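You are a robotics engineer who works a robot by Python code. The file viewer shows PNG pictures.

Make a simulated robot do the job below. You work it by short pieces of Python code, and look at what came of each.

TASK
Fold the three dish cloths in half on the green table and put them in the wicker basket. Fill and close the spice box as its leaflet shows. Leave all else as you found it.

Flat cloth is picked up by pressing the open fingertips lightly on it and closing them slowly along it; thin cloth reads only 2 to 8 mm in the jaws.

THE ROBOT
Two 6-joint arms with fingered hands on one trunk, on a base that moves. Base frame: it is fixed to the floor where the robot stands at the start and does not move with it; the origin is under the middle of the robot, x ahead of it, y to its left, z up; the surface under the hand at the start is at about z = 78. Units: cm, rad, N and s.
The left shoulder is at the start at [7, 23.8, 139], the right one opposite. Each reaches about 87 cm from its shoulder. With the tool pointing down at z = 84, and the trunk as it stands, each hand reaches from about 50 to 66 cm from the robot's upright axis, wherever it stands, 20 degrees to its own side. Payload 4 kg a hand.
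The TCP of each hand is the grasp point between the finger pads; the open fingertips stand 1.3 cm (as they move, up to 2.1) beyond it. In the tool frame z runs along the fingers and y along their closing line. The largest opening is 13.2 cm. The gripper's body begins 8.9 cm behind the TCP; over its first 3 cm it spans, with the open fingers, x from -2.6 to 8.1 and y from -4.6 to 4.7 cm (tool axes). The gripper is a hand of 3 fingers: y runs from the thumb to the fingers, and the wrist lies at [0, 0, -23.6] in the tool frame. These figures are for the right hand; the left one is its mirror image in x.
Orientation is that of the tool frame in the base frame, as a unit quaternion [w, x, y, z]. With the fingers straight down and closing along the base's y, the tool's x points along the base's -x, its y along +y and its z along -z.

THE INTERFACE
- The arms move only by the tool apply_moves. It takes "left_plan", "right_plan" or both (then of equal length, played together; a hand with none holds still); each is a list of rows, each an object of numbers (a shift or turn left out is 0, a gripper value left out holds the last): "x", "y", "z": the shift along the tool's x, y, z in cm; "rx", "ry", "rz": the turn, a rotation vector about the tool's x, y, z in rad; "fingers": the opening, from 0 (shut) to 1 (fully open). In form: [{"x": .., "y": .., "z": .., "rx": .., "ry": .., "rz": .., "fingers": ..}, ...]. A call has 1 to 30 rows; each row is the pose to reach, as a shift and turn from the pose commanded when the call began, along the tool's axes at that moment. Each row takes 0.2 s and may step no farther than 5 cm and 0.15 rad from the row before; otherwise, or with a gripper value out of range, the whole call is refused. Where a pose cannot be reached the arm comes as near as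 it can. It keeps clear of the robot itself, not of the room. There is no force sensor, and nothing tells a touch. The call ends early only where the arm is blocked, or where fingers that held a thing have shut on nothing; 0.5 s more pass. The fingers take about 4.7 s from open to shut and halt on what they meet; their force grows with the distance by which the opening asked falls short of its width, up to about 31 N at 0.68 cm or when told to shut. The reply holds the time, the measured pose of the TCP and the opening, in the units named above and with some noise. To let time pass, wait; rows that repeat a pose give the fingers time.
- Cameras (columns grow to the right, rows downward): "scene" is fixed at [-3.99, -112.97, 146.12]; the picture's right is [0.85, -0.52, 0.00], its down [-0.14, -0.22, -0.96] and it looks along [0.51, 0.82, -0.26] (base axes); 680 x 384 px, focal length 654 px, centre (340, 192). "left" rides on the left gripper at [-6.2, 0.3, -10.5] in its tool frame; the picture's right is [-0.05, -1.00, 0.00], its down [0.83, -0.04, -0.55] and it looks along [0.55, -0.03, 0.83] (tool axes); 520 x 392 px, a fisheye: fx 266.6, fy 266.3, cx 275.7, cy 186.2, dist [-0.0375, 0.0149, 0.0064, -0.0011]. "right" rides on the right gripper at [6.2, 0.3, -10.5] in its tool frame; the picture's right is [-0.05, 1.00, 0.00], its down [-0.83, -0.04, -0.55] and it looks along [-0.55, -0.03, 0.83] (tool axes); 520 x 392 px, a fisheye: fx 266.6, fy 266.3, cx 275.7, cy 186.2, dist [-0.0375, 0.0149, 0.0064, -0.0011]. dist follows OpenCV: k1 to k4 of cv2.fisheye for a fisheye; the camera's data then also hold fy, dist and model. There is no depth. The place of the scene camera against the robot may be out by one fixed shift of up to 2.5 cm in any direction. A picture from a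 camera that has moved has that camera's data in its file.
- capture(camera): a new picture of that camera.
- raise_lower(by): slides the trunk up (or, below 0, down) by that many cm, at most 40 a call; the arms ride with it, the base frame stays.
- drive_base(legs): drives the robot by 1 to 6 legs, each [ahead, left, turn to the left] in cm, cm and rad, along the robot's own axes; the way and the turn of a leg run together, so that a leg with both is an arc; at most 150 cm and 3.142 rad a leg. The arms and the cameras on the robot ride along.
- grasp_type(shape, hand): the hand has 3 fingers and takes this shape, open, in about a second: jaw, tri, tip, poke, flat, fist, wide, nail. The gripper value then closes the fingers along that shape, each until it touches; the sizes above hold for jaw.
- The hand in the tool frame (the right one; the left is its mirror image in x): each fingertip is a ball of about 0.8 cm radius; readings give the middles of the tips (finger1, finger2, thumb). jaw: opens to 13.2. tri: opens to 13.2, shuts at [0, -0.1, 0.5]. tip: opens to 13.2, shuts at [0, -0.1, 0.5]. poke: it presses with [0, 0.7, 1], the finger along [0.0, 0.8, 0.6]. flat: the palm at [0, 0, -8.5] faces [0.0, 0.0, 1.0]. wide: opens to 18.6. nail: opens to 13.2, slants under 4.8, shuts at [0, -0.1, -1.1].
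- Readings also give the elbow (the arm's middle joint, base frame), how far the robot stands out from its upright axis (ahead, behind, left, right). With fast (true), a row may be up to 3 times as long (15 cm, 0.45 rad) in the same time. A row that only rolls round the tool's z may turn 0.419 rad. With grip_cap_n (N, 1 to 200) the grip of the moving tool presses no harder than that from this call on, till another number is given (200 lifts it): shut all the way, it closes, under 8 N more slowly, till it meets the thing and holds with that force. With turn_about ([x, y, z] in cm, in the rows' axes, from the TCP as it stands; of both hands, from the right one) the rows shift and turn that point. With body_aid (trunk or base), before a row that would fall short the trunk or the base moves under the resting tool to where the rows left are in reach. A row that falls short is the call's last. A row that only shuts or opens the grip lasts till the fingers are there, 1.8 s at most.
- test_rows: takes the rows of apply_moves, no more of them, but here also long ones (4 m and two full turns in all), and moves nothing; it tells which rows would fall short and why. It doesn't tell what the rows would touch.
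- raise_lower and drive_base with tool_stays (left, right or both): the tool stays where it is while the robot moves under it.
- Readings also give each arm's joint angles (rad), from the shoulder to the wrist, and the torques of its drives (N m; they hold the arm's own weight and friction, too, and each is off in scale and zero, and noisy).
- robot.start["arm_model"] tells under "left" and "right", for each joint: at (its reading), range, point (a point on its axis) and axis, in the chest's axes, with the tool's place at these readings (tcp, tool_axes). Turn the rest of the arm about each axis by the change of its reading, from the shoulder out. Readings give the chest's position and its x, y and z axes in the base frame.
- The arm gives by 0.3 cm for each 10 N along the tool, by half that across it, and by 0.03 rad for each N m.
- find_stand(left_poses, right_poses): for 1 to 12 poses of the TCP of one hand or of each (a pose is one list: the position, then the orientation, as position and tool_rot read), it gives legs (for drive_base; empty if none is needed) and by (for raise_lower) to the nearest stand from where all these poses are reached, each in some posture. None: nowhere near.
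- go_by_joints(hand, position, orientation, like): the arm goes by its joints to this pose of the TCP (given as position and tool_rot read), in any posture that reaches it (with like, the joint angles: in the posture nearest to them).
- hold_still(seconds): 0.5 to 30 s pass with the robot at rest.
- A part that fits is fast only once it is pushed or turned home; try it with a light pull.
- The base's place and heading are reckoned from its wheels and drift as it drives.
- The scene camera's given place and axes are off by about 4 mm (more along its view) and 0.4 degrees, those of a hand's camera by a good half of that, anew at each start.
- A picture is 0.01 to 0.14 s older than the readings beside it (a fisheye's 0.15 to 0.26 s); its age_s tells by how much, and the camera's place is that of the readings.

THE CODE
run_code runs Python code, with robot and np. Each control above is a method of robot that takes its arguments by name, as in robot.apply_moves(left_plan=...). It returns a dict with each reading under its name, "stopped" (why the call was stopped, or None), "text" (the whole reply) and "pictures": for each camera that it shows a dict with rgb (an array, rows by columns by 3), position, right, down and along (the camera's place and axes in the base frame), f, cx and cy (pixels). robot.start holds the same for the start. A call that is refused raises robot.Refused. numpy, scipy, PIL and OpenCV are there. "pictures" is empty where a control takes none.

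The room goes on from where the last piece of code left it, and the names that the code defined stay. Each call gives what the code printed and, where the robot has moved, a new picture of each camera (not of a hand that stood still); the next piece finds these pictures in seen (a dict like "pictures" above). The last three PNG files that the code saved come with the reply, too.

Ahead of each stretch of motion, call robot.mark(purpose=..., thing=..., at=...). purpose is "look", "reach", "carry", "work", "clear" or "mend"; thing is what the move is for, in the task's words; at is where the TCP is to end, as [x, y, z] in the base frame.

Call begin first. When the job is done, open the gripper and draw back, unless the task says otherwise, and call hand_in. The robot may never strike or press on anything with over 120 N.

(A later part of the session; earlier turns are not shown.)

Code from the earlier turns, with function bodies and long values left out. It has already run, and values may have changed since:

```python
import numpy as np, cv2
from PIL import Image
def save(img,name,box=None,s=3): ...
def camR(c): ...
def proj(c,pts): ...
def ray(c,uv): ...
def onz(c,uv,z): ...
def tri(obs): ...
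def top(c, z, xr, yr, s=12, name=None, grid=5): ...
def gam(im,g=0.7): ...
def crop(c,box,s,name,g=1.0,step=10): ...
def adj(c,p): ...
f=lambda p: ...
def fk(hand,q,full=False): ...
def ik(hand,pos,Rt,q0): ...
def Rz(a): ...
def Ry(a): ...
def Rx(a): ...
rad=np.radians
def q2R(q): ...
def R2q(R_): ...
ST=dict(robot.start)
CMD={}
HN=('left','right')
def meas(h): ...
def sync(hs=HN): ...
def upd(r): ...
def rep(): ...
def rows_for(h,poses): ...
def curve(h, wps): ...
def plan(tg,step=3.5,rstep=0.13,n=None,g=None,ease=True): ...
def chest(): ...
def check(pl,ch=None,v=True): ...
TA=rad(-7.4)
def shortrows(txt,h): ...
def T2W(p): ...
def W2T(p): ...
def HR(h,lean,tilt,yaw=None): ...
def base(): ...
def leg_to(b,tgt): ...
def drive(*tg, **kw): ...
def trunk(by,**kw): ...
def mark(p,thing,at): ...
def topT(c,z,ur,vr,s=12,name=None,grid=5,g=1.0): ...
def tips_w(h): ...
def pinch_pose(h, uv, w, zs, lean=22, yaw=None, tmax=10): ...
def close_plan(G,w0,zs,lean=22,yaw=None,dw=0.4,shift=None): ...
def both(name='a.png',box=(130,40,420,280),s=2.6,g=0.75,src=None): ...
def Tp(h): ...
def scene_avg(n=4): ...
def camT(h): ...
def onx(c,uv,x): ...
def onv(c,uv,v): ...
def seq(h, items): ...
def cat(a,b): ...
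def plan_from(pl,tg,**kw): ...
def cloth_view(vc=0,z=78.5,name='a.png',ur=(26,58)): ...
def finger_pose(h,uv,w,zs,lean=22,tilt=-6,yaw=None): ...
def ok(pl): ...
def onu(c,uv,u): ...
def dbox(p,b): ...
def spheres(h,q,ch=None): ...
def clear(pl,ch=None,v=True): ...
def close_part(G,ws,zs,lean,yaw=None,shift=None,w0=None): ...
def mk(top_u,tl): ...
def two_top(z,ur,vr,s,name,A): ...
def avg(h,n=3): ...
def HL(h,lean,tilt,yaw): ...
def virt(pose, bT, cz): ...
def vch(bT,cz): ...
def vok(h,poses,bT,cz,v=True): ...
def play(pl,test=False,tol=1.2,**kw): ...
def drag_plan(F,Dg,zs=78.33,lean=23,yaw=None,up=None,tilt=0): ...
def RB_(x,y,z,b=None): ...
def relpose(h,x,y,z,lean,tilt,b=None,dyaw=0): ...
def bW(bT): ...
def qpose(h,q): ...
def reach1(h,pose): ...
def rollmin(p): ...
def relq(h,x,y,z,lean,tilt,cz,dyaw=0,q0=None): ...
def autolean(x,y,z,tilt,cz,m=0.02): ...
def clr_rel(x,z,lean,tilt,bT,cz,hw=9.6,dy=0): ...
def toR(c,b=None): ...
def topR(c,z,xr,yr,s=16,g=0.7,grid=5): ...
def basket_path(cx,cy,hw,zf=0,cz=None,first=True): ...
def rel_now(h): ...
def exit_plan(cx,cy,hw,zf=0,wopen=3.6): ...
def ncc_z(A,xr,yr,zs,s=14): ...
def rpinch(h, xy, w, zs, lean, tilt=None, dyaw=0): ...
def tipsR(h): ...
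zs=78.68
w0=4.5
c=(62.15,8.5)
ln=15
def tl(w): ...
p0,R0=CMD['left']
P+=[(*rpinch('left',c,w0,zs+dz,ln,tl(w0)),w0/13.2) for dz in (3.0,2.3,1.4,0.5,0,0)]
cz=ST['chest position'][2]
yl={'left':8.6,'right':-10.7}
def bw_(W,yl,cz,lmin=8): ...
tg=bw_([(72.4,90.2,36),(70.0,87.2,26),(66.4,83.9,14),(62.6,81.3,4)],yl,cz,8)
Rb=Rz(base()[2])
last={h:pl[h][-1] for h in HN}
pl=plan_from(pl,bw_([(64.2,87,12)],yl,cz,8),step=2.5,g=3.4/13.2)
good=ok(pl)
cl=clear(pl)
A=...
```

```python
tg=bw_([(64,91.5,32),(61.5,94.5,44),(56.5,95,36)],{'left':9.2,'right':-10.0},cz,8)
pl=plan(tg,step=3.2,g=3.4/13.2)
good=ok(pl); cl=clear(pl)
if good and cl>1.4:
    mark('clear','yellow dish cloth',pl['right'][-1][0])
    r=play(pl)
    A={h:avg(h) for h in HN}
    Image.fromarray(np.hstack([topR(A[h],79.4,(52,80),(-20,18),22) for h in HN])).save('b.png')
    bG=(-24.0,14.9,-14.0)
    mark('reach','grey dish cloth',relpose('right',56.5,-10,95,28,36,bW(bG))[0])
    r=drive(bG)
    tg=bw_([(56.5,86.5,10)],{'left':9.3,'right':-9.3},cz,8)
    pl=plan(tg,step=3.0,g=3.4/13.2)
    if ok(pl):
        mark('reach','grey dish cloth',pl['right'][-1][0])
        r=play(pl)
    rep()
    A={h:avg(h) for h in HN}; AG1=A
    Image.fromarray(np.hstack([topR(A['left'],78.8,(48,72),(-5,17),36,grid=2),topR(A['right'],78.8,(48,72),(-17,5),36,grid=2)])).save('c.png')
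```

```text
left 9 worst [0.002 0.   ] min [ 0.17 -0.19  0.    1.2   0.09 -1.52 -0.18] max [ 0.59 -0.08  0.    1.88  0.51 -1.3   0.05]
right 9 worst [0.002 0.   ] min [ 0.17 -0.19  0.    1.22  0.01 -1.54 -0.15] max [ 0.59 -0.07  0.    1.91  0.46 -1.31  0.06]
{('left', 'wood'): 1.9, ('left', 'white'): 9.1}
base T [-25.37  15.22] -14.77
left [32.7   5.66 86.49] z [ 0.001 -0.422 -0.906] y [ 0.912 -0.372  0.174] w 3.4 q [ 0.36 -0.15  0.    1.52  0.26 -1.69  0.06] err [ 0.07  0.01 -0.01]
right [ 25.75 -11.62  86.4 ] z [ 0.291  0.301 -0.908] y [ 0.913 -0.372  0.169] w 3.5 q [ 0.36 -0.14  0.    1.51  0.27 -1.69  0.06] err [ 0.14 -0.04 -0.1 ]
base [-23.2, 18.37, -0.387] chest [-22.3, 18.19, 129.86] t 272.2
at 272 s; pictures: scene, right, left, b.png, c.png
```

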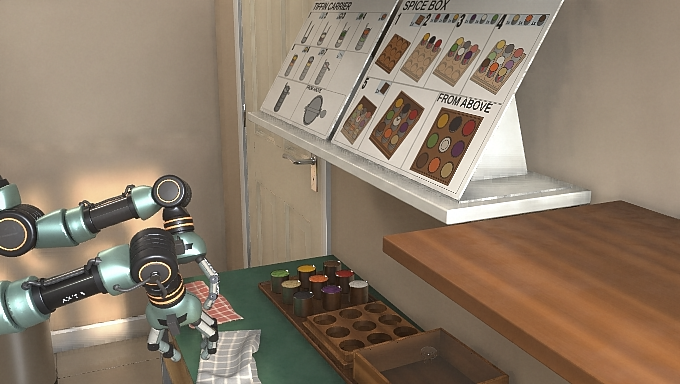

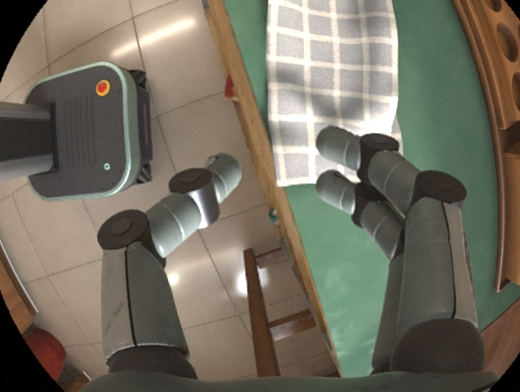

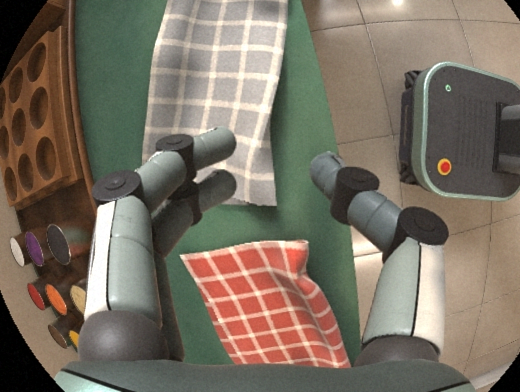

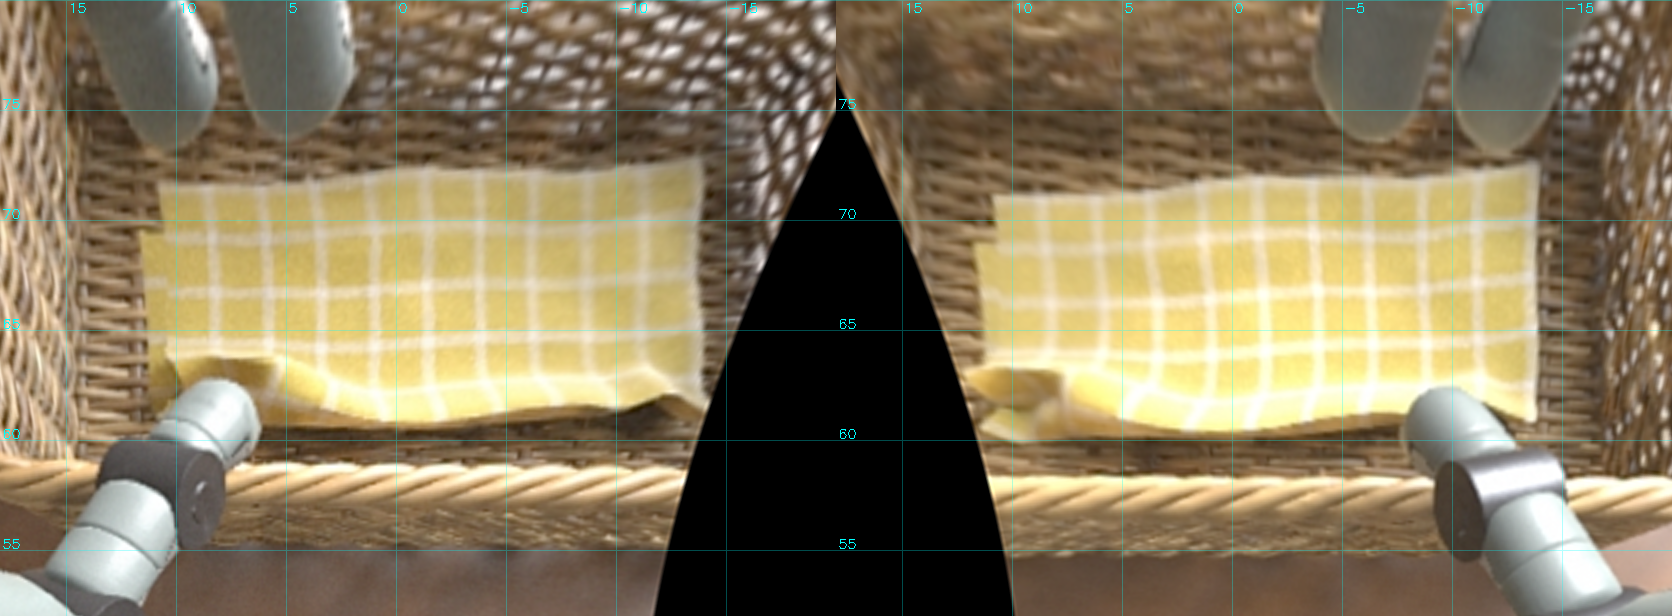

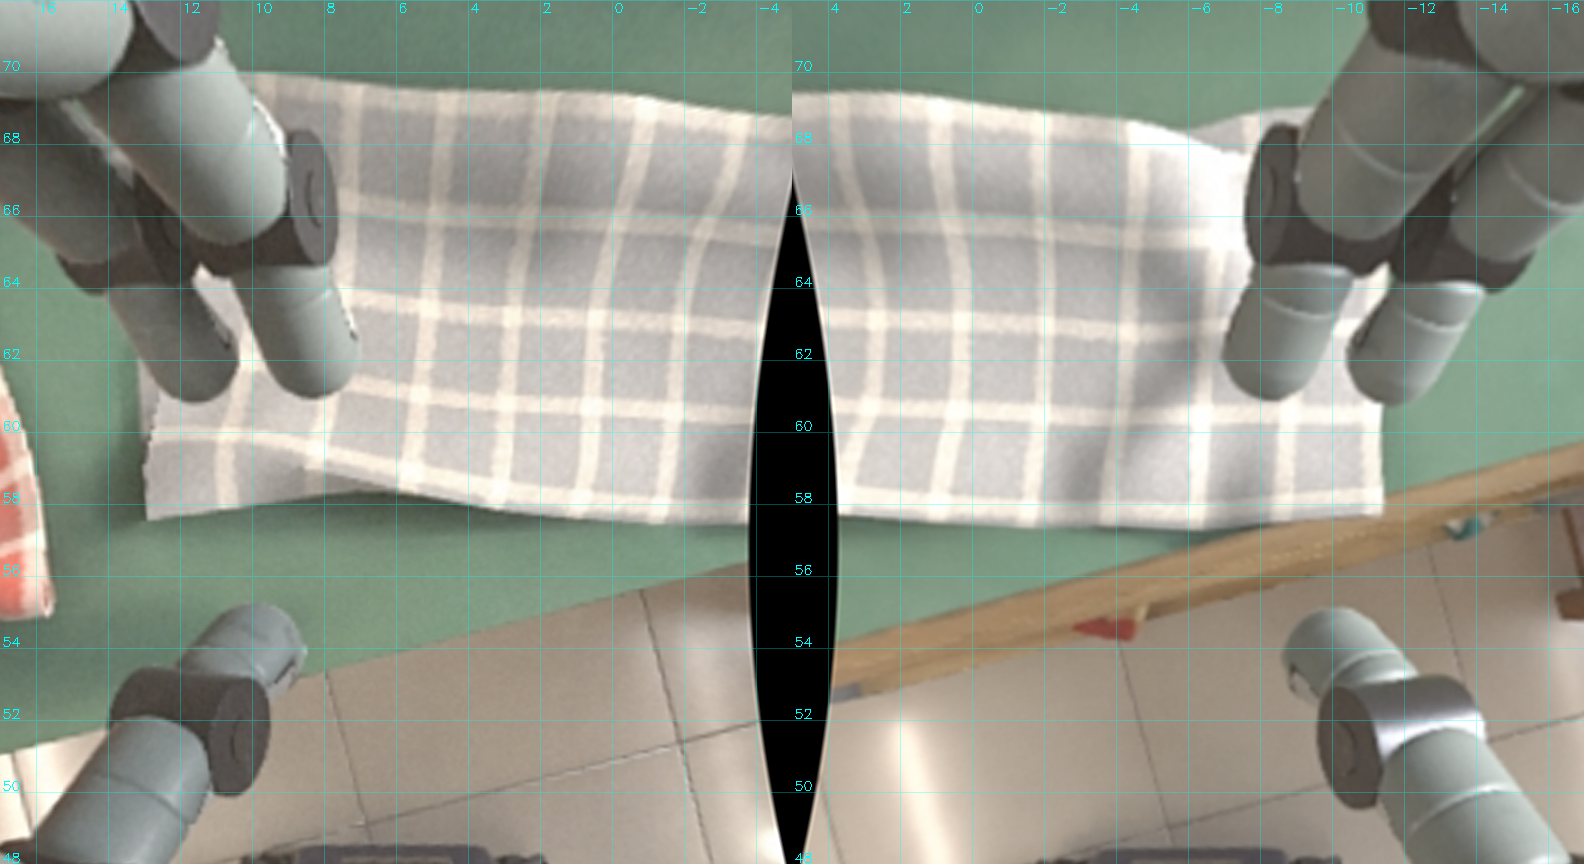

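```python
def fold_pinch(XF,YL,w0,zs,LN,bias={'left':0,'right':0},lift=4.0):
    # fingers stay at x=XF, the thumb sweeps toward them
    def pp(h,w,z):
        t=min(np.degrees(np.arctan((1.2*np.sin(rad(LN[h]))+0.1*np.cos(rad(LN[h]))+bias[h])/(w+1.7))),10)
        return rpinch(h,(XF[h]-(w+1.7)/2,YL[h]),w,z,LN[h],t)
    pl=plan({h:[pp(h,w0,zs+2.2),pp(h,w0,zs)] for h in HN},step=2.0,g=w0/13.2)
    for h in HN: pl[h].append(pl[h][-1])
    for w in list(np.arange(w0-0.4,1.3,-0.4))+[1.0,0.5,0,0,0]:
        wa=min(w0,w+0.25)
        for h in HN: pl[h].append((*pp(h,wa,zs+(0.2 if w<1.2 else 0)),w/13.2))
    Rb=Rz(base()[2]); b=base()
    if lift: pl=plan_from(pl,{h:[(pl[h][-1][0]+Rb@[0.8,0,lift],HR(h,LN[h]+1.5,12,b[2]))] for h in HN},step=1.4,g=0.0)
    return pl
YL={'left':10.2,'right':-8.7}
LN={h:autolean(58.3,abs(YL[h]),80,5,cz,0.025)[0] for h in HN}; print(LN)
pl=fold_pinch({'left':61.4,'right':61.0},YL,3.5,78.05,LN,{'left':0.0,'right':-0.1})
good=ok(pl); cl=clear(pl); print(len(pl['left']))
if good:
    mark('reach','grey dish cloth',pl['right'][-5][0])
    r=play(pl)
    for h in HN: print(h,ST[h+'_grip_width'],np.round(ST[h+'_fingertips'],2).tolist(),tipsR(h).tolist())
    A={h:avg(h) for h in HN}
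    both('a.png',box=(80,0,480,330),s=2.3,g=0.9,src=A)
```

```text
{'left': np.float64(14.0), 'right': np.float64(18.0)}
left 19 worst [0.005 0.   ] min [ 0.4  -0.17  0.    1.1   0.09 -1.67  0.04] max [ 0.51 -0.15  0.    1.43  0.22 -1.45  0.07]
right 19 worst [0.004 0.   ] min [ 0.4  -0.16  0.    1.11  0.16 -1.67  0.03] max [ 0.5  -0.14  0.    1.44  0.24 -1.44  0.07]
{}
19
left 0.35 [[-1.19, 0.01, 0.16], [1.23, 0.89, 0.32], [-0.02, -0.19, 0.01]] [[61.29, 9.09, 83.83], [62.3, 11.38, 83.23], [61.12, 10.25, 83.63]]
right 0.76 [[1.26, 0.86, 0.42], [-1.1, 0.9, 0.4], [0.01, -0.3, -0.04]] [[61.85, -7.46, 83.85], [62.06, -9.69, 83.11], [60.72, -8.79, 83.63]]
at 276 s; pictures: scene, right, left, a.png
```

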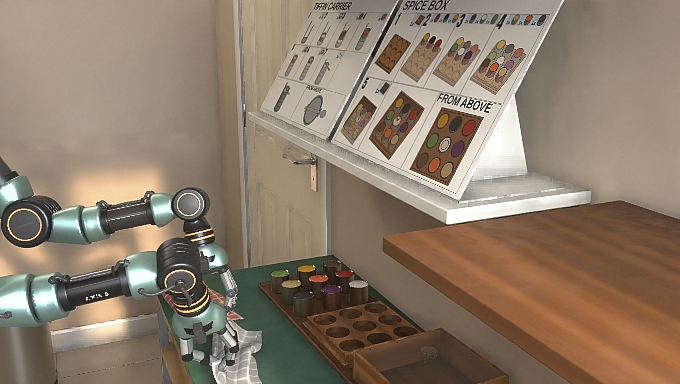

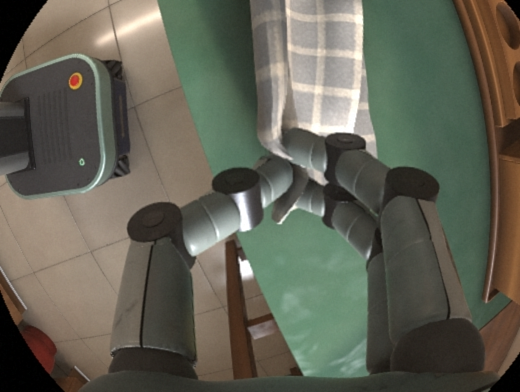

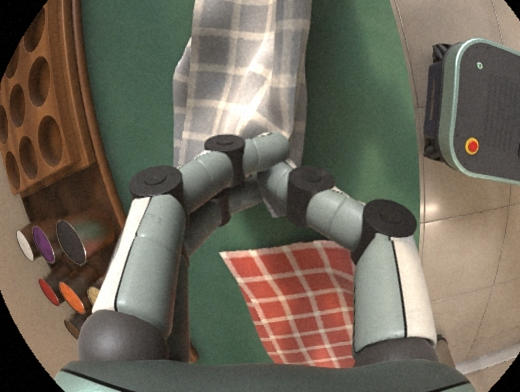

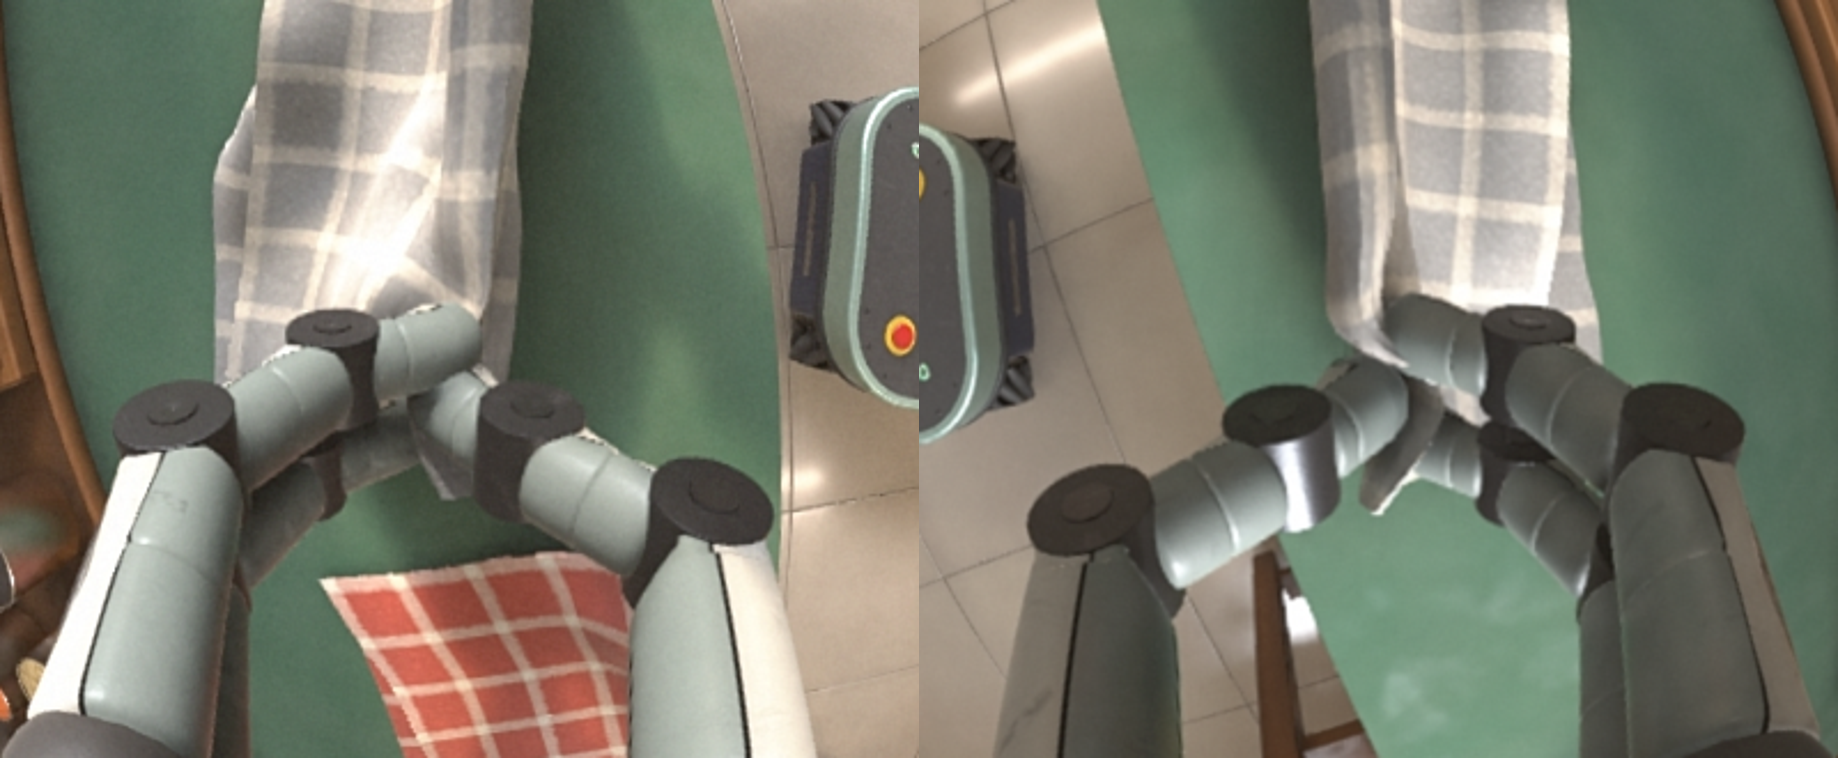

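```python
hw=9.45; yl={'left':hw,'right':-hw}
def carry_up(y0):
    ym={h:(y0[h]+yl[h])/2 for h in HN}
    a=bw_([(60.5,88.5,17)],ym,cz,8); b=bw_([(57,93,25),(52,96,36)],yl,cz,8)
    return plan({h:a[h]+b[h] for h in HN},step=3.0,g=0.0)
pl=carry_up(YL)
good=ok(pl); cl=clear(pl)
bB=(-3.1,-24.3,-52.3)
if good:
    mark('carry','grey dish cloth',relpose('right',52,-hw,96,34.5,36,bW(bB))[0])
    r=play(pl)
    for h in HN: print(h,ST[h+'_grip_width'],np.round(ST[h+'_fingertips'],2).tolist())
    if not r.get('early'):
        r=drive(bB)
    rep()
    A={h:avg(h) for h in HN}; AB2=A
    Image.fromarray(np.hstack([topR(A[h],90.3,(46,86),(-24,24),18) for h in HN])).save('b.png')
    Image.fromarray(np.hstack([topR(A[h],79.2,(50,82),(-22,20),20) for h in HN])).save('c.png')
```

```text
left 8 worst [0.001 0.   ] min [ 0.04 -0.17  0.    1.33  0.13 -1.62 -0.07] max [ 0.47 -0.05  0.    2.07  0.57 -1.51  0.03]
right 8 worst [0.001 0.   ] min [ 0.04 -0.15  0.    1.34  0.2  -1.62 -0.06] max [ 0.45 -0.03  0.    2.07  0.59 -1.51  0.03]
{}
left 0.3 [[-1.21, -0.07, 0.1], [1.23, 0.89, 0.32], [-0.04, -0.09, -0.01]]
right 0.74 [[1.22, 0.82, 0.41], [-1.1, 0.9, 0.4], [0.01, -0.3, -0.04]]
STOPPED: stopped in leg 1: the robot was blocked (the scanner: something stands in the base's way); the commanded pose is now the measured one
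base T [ -2.76 -21.86] -48.98
left [ 30.47 -59.28  96.01] z [-0.211 -0.717 -0.665] y [ 0.447 -0.675  0.587] w 0.28 q [ 0.04 -0.05  0.    2.07  0.56 -1.52 -0.07] err [0. 0. 0.]
right [ 14.74 -69.82  95.97] z [ 0.743 -0.085 -0.664] y [ 0.448 -0.674  0.588] w 0.71 q [ 0.05 -0.03  0.    2.07  0.59 -1.51 -0.06] err [0. 0. 0.]
base [-5.55, -21.32, -0.984] chest [-5.55, -21.64, 129.86] t 285.8
at 286 s; pictures: scene, right, left, b.png, c.png
```

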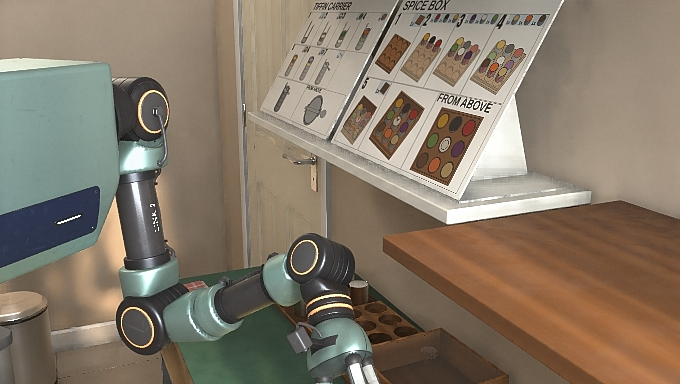

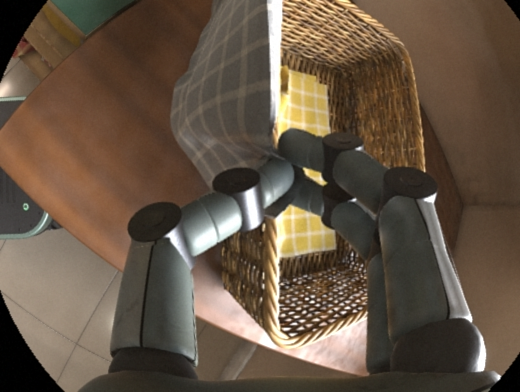

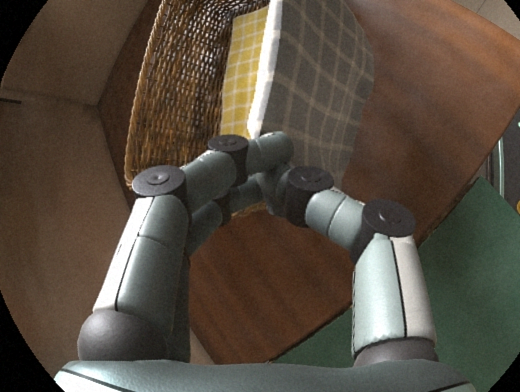

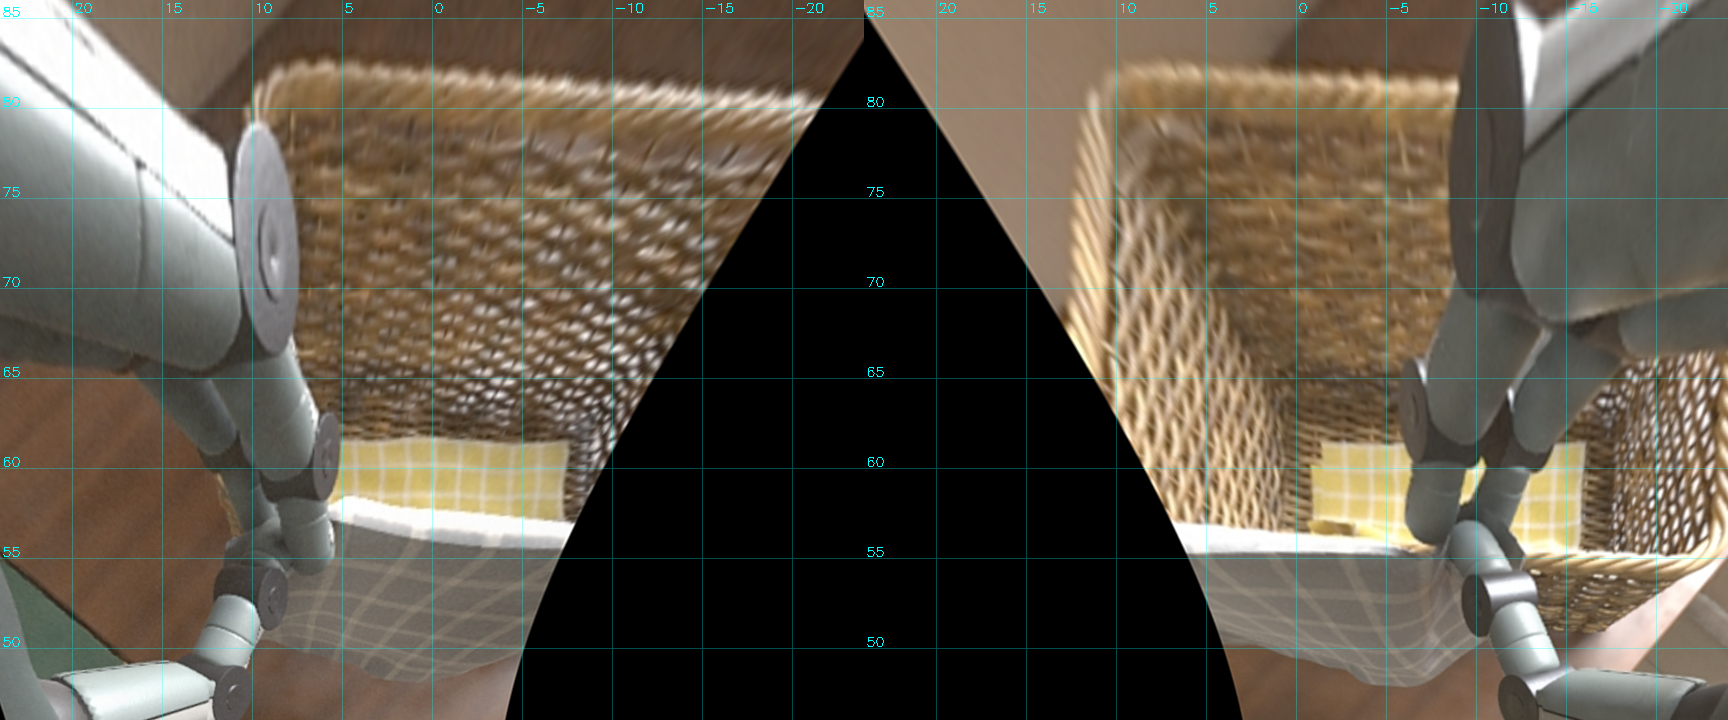

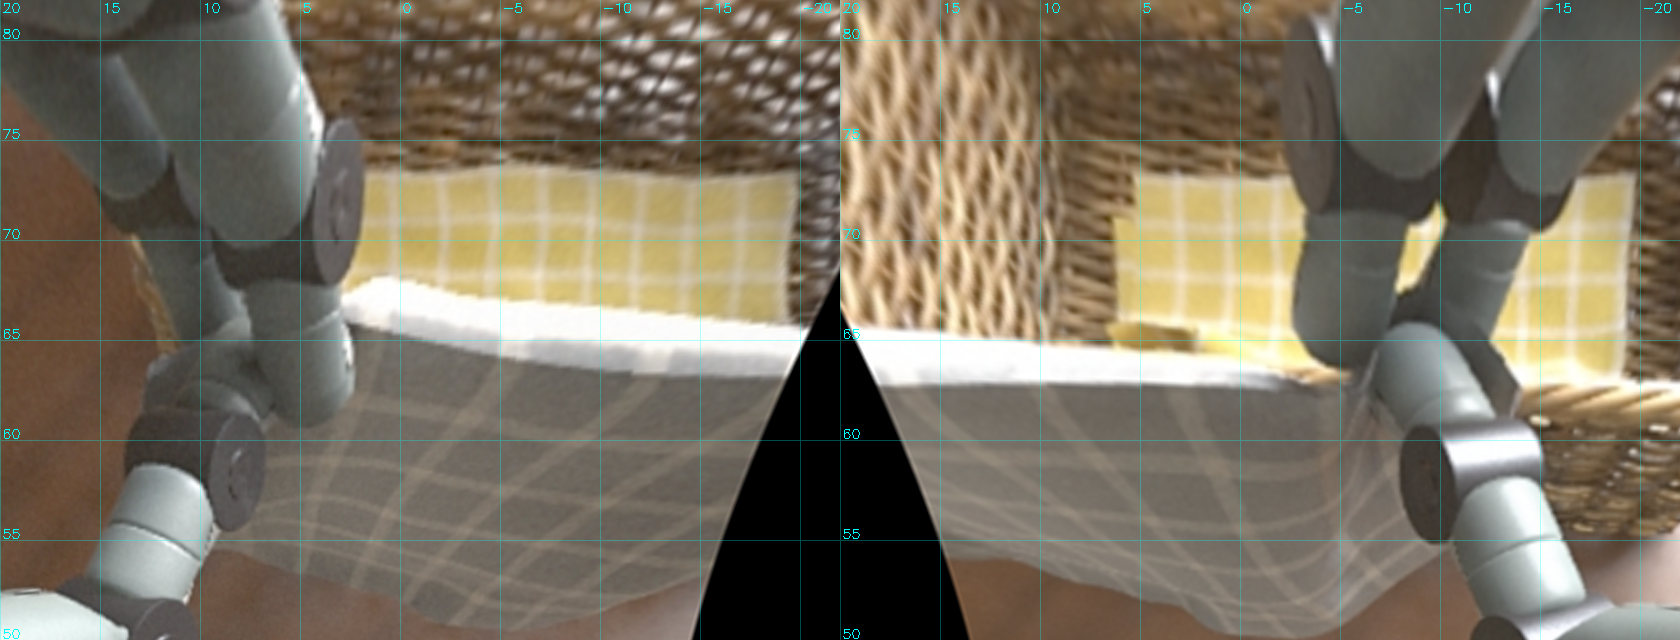

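```python
mark('carry','grey dish cloth',relpose('right',52,-hw,96,34.5,36,bW((-4,-23.8,-52.3)))[0])
r=upd(robot.drive_base(legs=[[0.7,-2.3,-0.058]])); sync()
b=base(); print('base T',W2T([b[0],b[1],0])[:2].round(2),np.degrees(b[2]-TA).round(2))
A={h:avg(h) for h in HN}; AB2=A
Image.fromarray(np.hstack([topR(A[h],90.3,(46,86),(-24,24),18) for h in HN])).save('b.png')
Image.fromarray(np.hstack([topR(A[h],79.2,(50,82),(-22,20),20) for h in HN])).save('c.png')
```

```text
base T [ -4.5  -24.19] -51.84
at 287 s; pictures: scene, right, left, b.png, c.png
```

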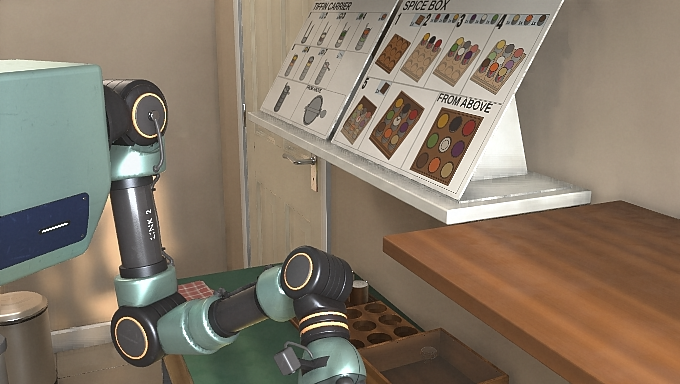

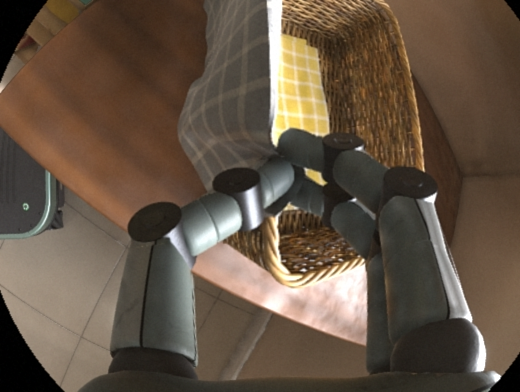

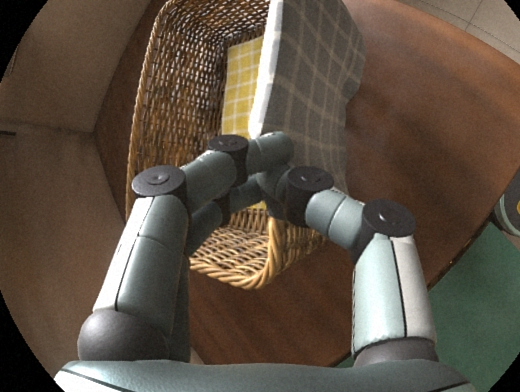

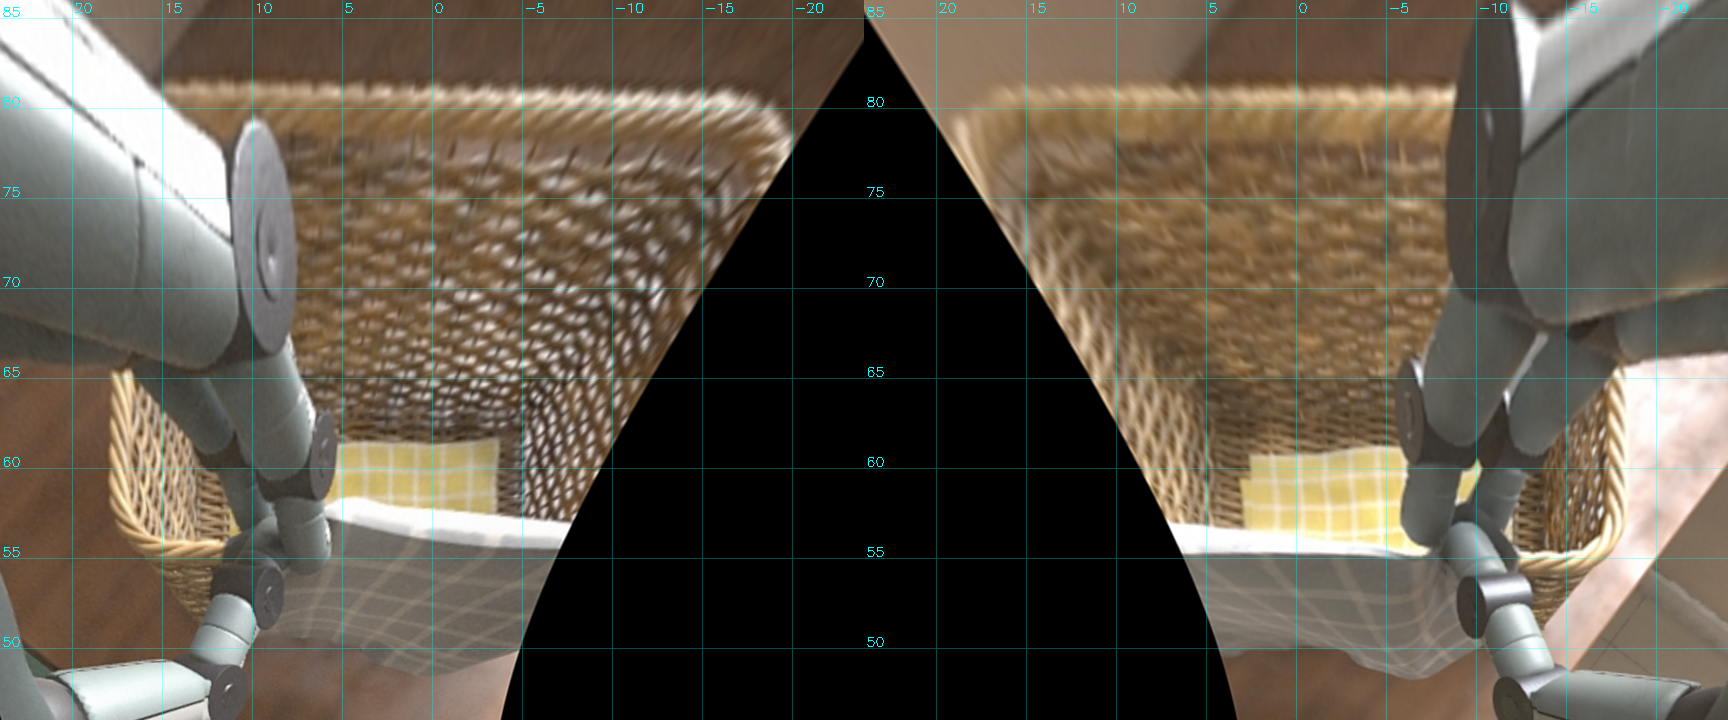

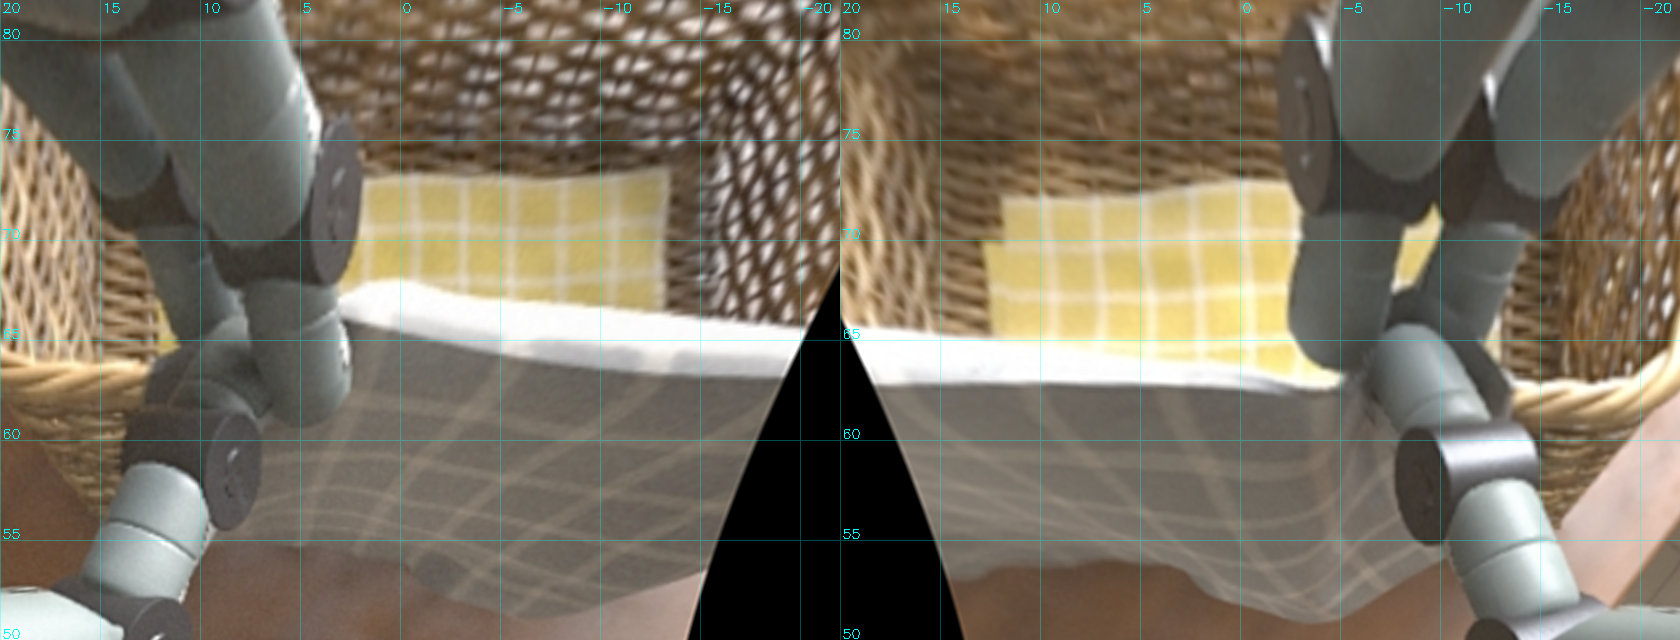

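```python
def lay_plan(d,yl,zf):
    W=[(52.0,100.5,55),(54.2,103.7,69),(58,104.4,73),(64+d,103.6,73),(69+d,100.3,68),(72+d,96.6,57),(72.9+d,93.0+zf*.5,44),(71.7+d,89.8+zf,34),(69.2+d,86.8+zf,24),(65.9+d,83.8+zf,13),(62.5+d,81.3+zf,4)]
    pl=plan(bw_(W,yl,cz,8),step=2.6,g=0.0)
    Rb=Rz(base()[2]); last={h:pl[h][-1] for h in HN}
    for dx,dz,w in [(-0.1,0.0,1.4),(-0.2,0.1,2.0),(-0.2,0.3,2.6),(0.0,0.8,3.0),(0.3,1.8,3.2)]:
        for h in HN: pl[h].append((last[h][0]+Rb@[dx,0,dz],last[h][1],w/13.2))
    return plan_from(pl,bw_([(64.2+d,87.3+zf*.5,13)],yl,cz,8),step=2.5,g=3.4/13.2),last
pl,last=lay_plan(0.7,yl,0.6)
good=ok(pl); cl=clear(pl)
if good and cl>1.4:
    mark('carry','grey dish cloth',last['right'][0])
    n=len(pl['left'])-7
    r=play({h:pl[h][:n] for h in HN})
    for h in HN: print(h,ST[h+'_grip_width'],np.round(ST[h+'_fingertips'],2).tolist())
    if not r.get('early'):
        mark('clear','grey dish cloth',pl['right'][-1][0])
        r=play({h:pl[h][n:] for h in HN})
    A={h:avg(h) for h in HN}; AG2=A
    Image.fromarray(np.hstack([topR(A['left'],79.8,(54,78),(-6,17),36,grid=2),topR(A['right'],79.8,(54,78),(-18,5),36,grid=2)])).save('b.png')
    both('a.png',box=(100,0,460,330),s=2.5,g=0.8,src=A)
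```

```text
left 38 worst [0.004 0.   ] min [-0.08 -0.21  0.    0.81 -0.05 -1.53 -0.54] max [ 0.75 -0.01  0.    2.19  0.77 -0.84  0.13]
right 38 worst [0.005 0.   ] min [-0.07 -0.21  0.    0.79 -0.05 -1.53 -0.55] max [ 0.75 -0.    0.    2.18  0.78 -0.85  0.12]
{('left', 'wood'): 2.3, ('left', 'white'): 11.5}
left 0.23 [[-1.21, -0.07, 0.1], [1.21, 0.91, 0.52], [-0.04, -0.16, -0.07]]
right 0.69 [[1.22, 0.82, 0.41], [-1.17, 0.94, 0.41], [-0.03, -0.22, -0.11]]
at 298 s; pictures: scene, right, left, b.png, a.png
```

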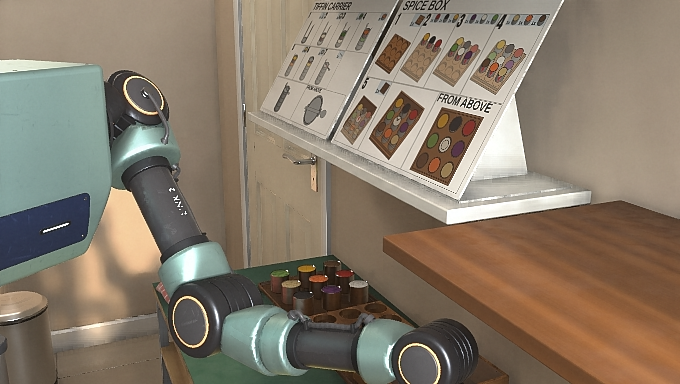

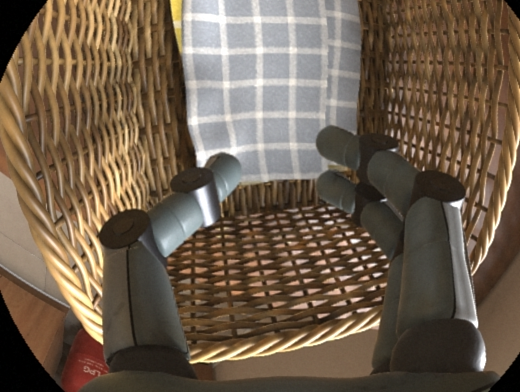

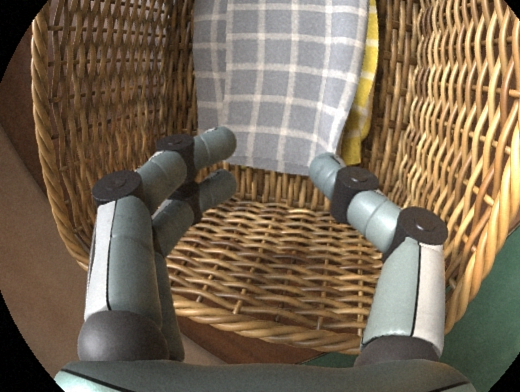

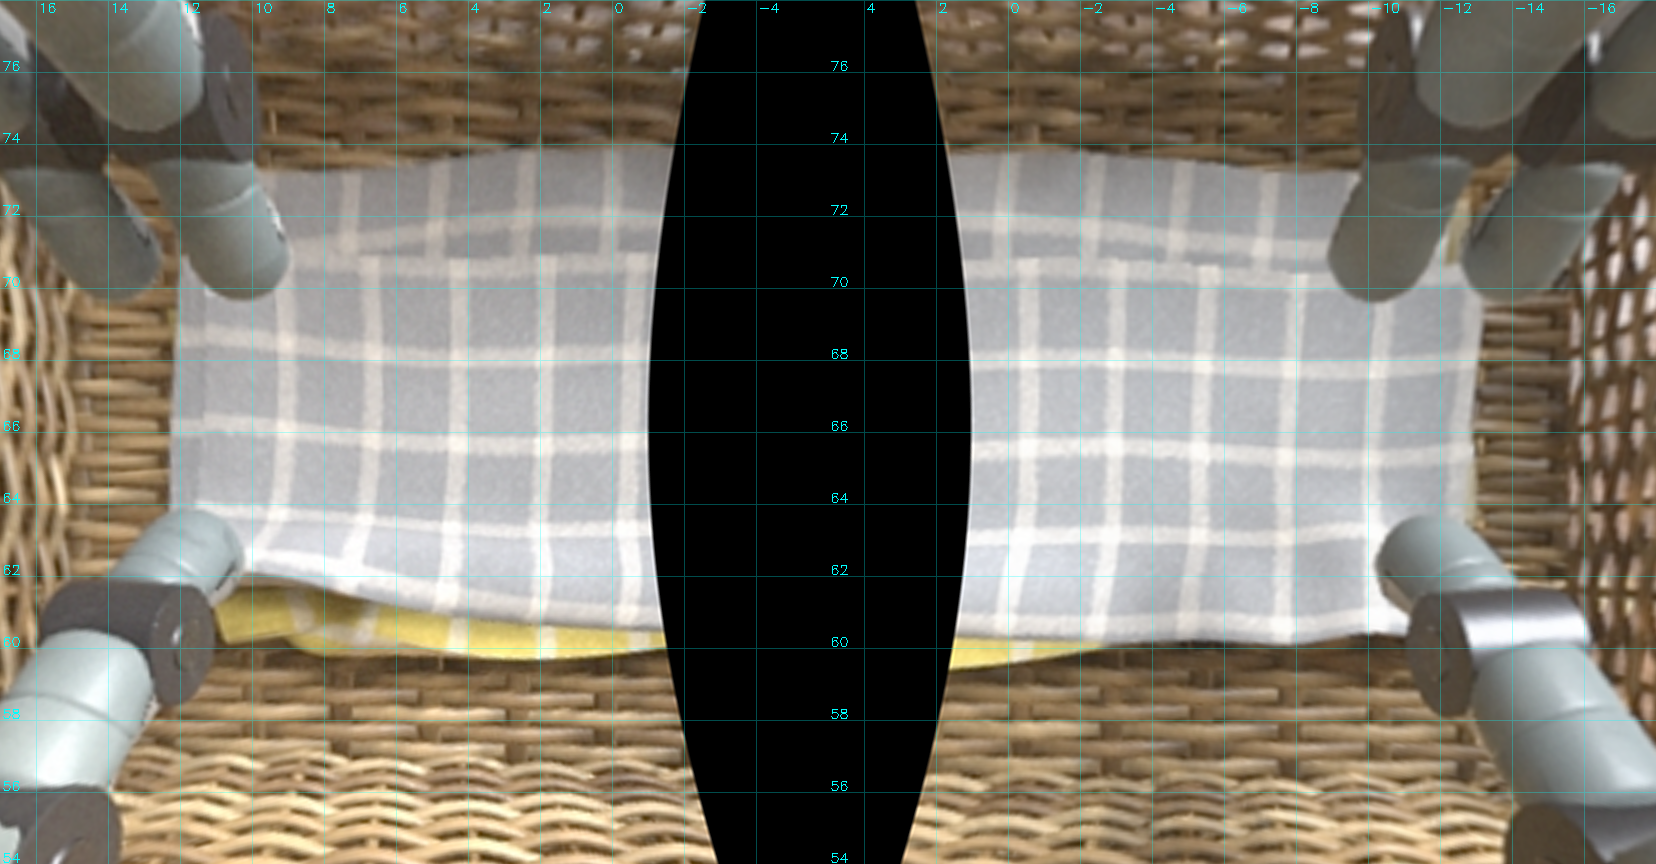

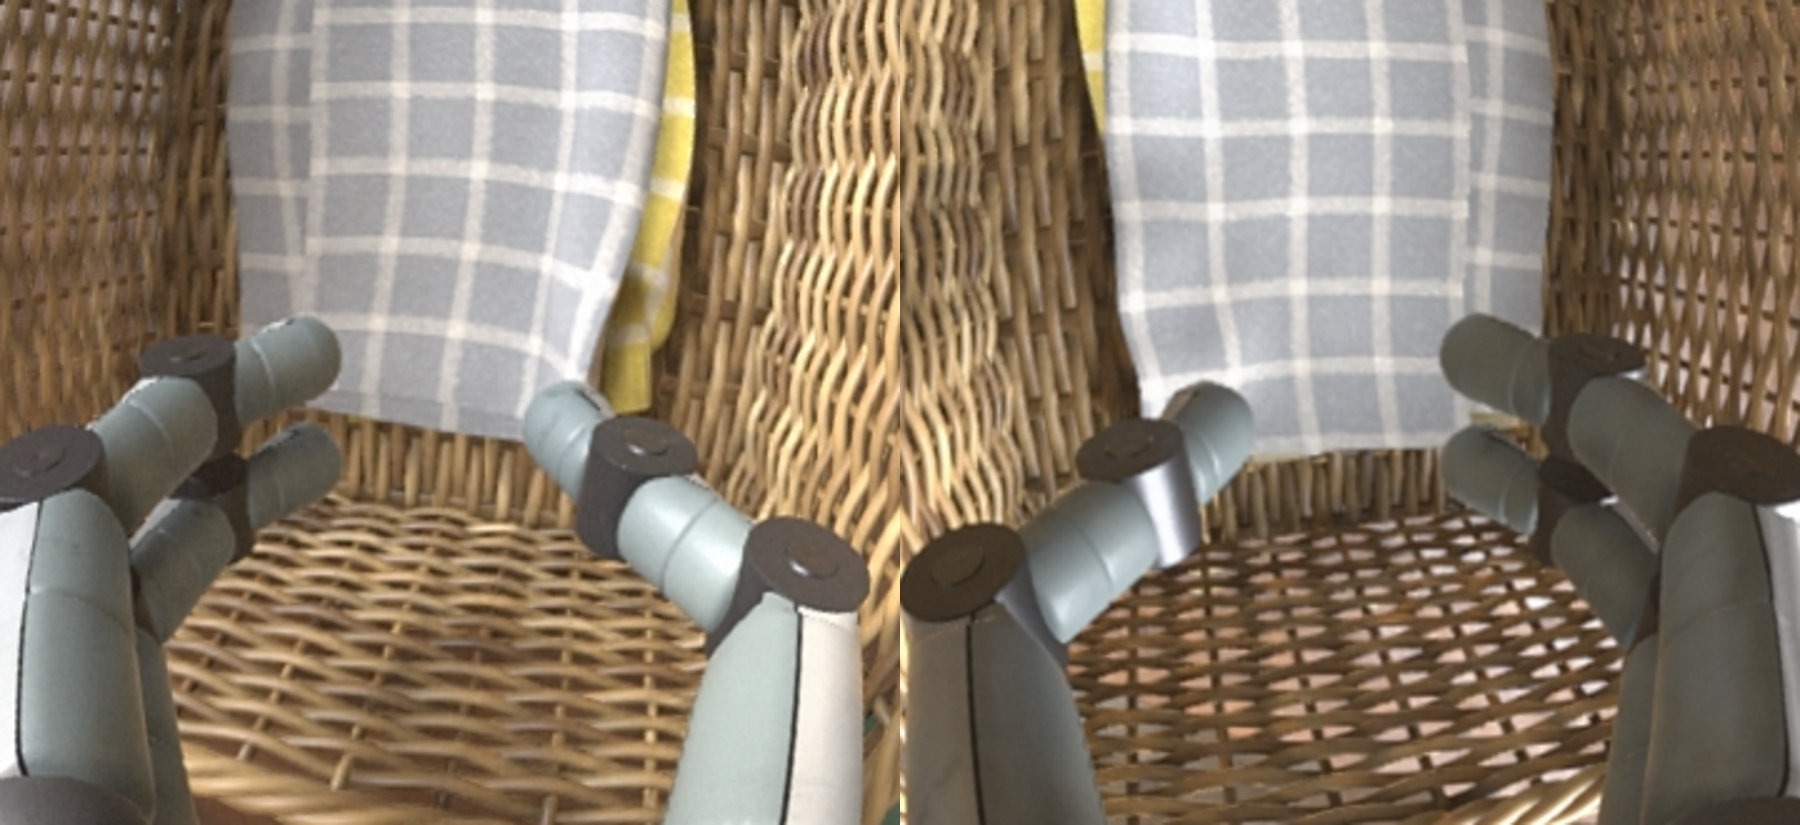

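```python
S=scene_avg()
a=topT(AG1['left'],79.0,(24,52),(8,48),22,None,5,0.8)
Image.fromarray(a).save('b.png')
```

```text
at 298 s; pictures: b.png
```

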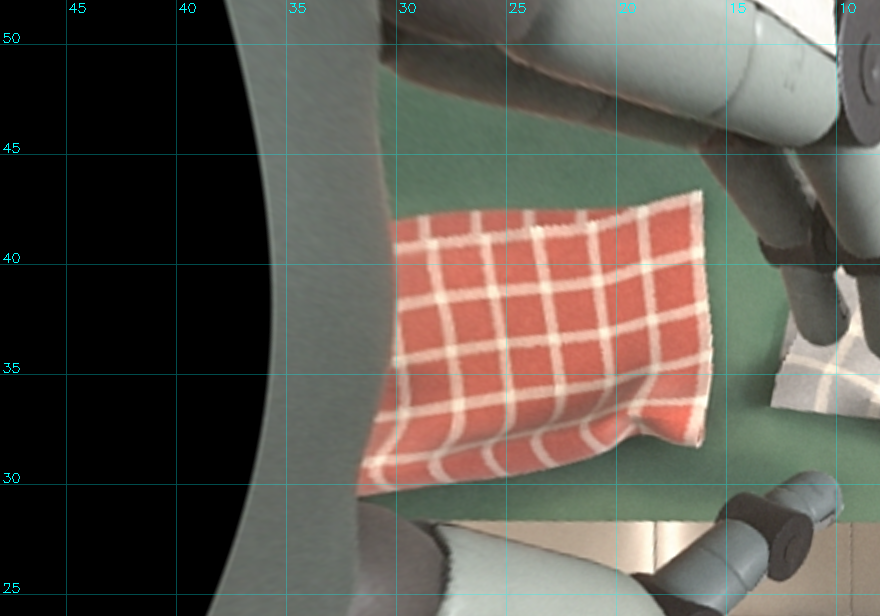

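```python
tg=bw_([(64.7,91.7,32),(62.2,94.5,44),(56.5,95,36)],{'left':9.5,'right':-9.5},cz,8)
pl=plan(tg,step=3.2,g=3.4/13.2)
good=ok(pl); cl=clear(pl)
if good and cl>1.4:
    mark('clear','grey dish cloth',pl['right'][-1][0])
    r=play(pl)
    A={h:avg(h) for h in HN}
    Image.fromarray(np.hstack([topR(A[h],79.8,(52,80),(-20,18),22) for h in HN])).save('b.png')
    bR=(-26.8,20.8,6.0)
    mark('reach','red dish cloth',relpose('right',56.5,-9.5,95,28,36,bW(bR))[0])
    r=drive(bR)
    if not r.get('stopped'):
        tg=bw_([(56.5,86.5,10)],{'left':9.5,'right':-9.5},cz,8)
        pl=plan(tg,step=3.0,g=3.4/13.2)
        if ok(pl):
            mark('reach','red dish cloth',pl['right'][-1][0])
            r=play(pl)
    rep()
    A={h:avg(h) for h in HN}; AR1=A
    Image.fromarray(np.hstack([topR(A['left'],79.0,(50,74),(-5,17),36,grid=2),topR(A['right'],79.0,(50,74),(-17,5),36,grid=2)])).save('c.png')
```

```text
left 9 worst [0.002 0.   ] min [ 0.17 -0.2   0.    1.21  0.03 -1.52 -0.18] max [ 0.6  -0.07  0.    1.9   0.49 -1.28  0.06]
right 9 worst [0.002 0.   ] min [ 0.18 -0.2   0.    1.2   0.04 -1.52 -0.18] max [ 0.61 -0.07  0.    1.89  0.5  -1.28  0.05]
{('left', 'wood'): 1.9, ('left', 'white'): 10.3}
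base T [-25.24  22.27] 3.45
left [34.78 31.05 86.54] z [ 0.136 -0.405 -0.904] y [ 0.982 -0.066  0.178] w 3.38 q [ 0.37 -0.13  0.    1.5   0.28 -1.68  0.06] err [-0.08  0.13  0.04]
right [33.51 12.12 86.51] z [ 0.186  0.378 -0.907] y [ 0.983 -0.068  0.173] w 3.31 q [ 0.38 -0.14  0.    1.5   0.27 -1.69  0.06] err [-0.04  0.15  0.01]
base [-22.18, 25.37, -0.069] chest [-21.85, 25.47, 129.85] t 306.7
at 307 s; pictures: scene, right, left, b.png, c.png
```

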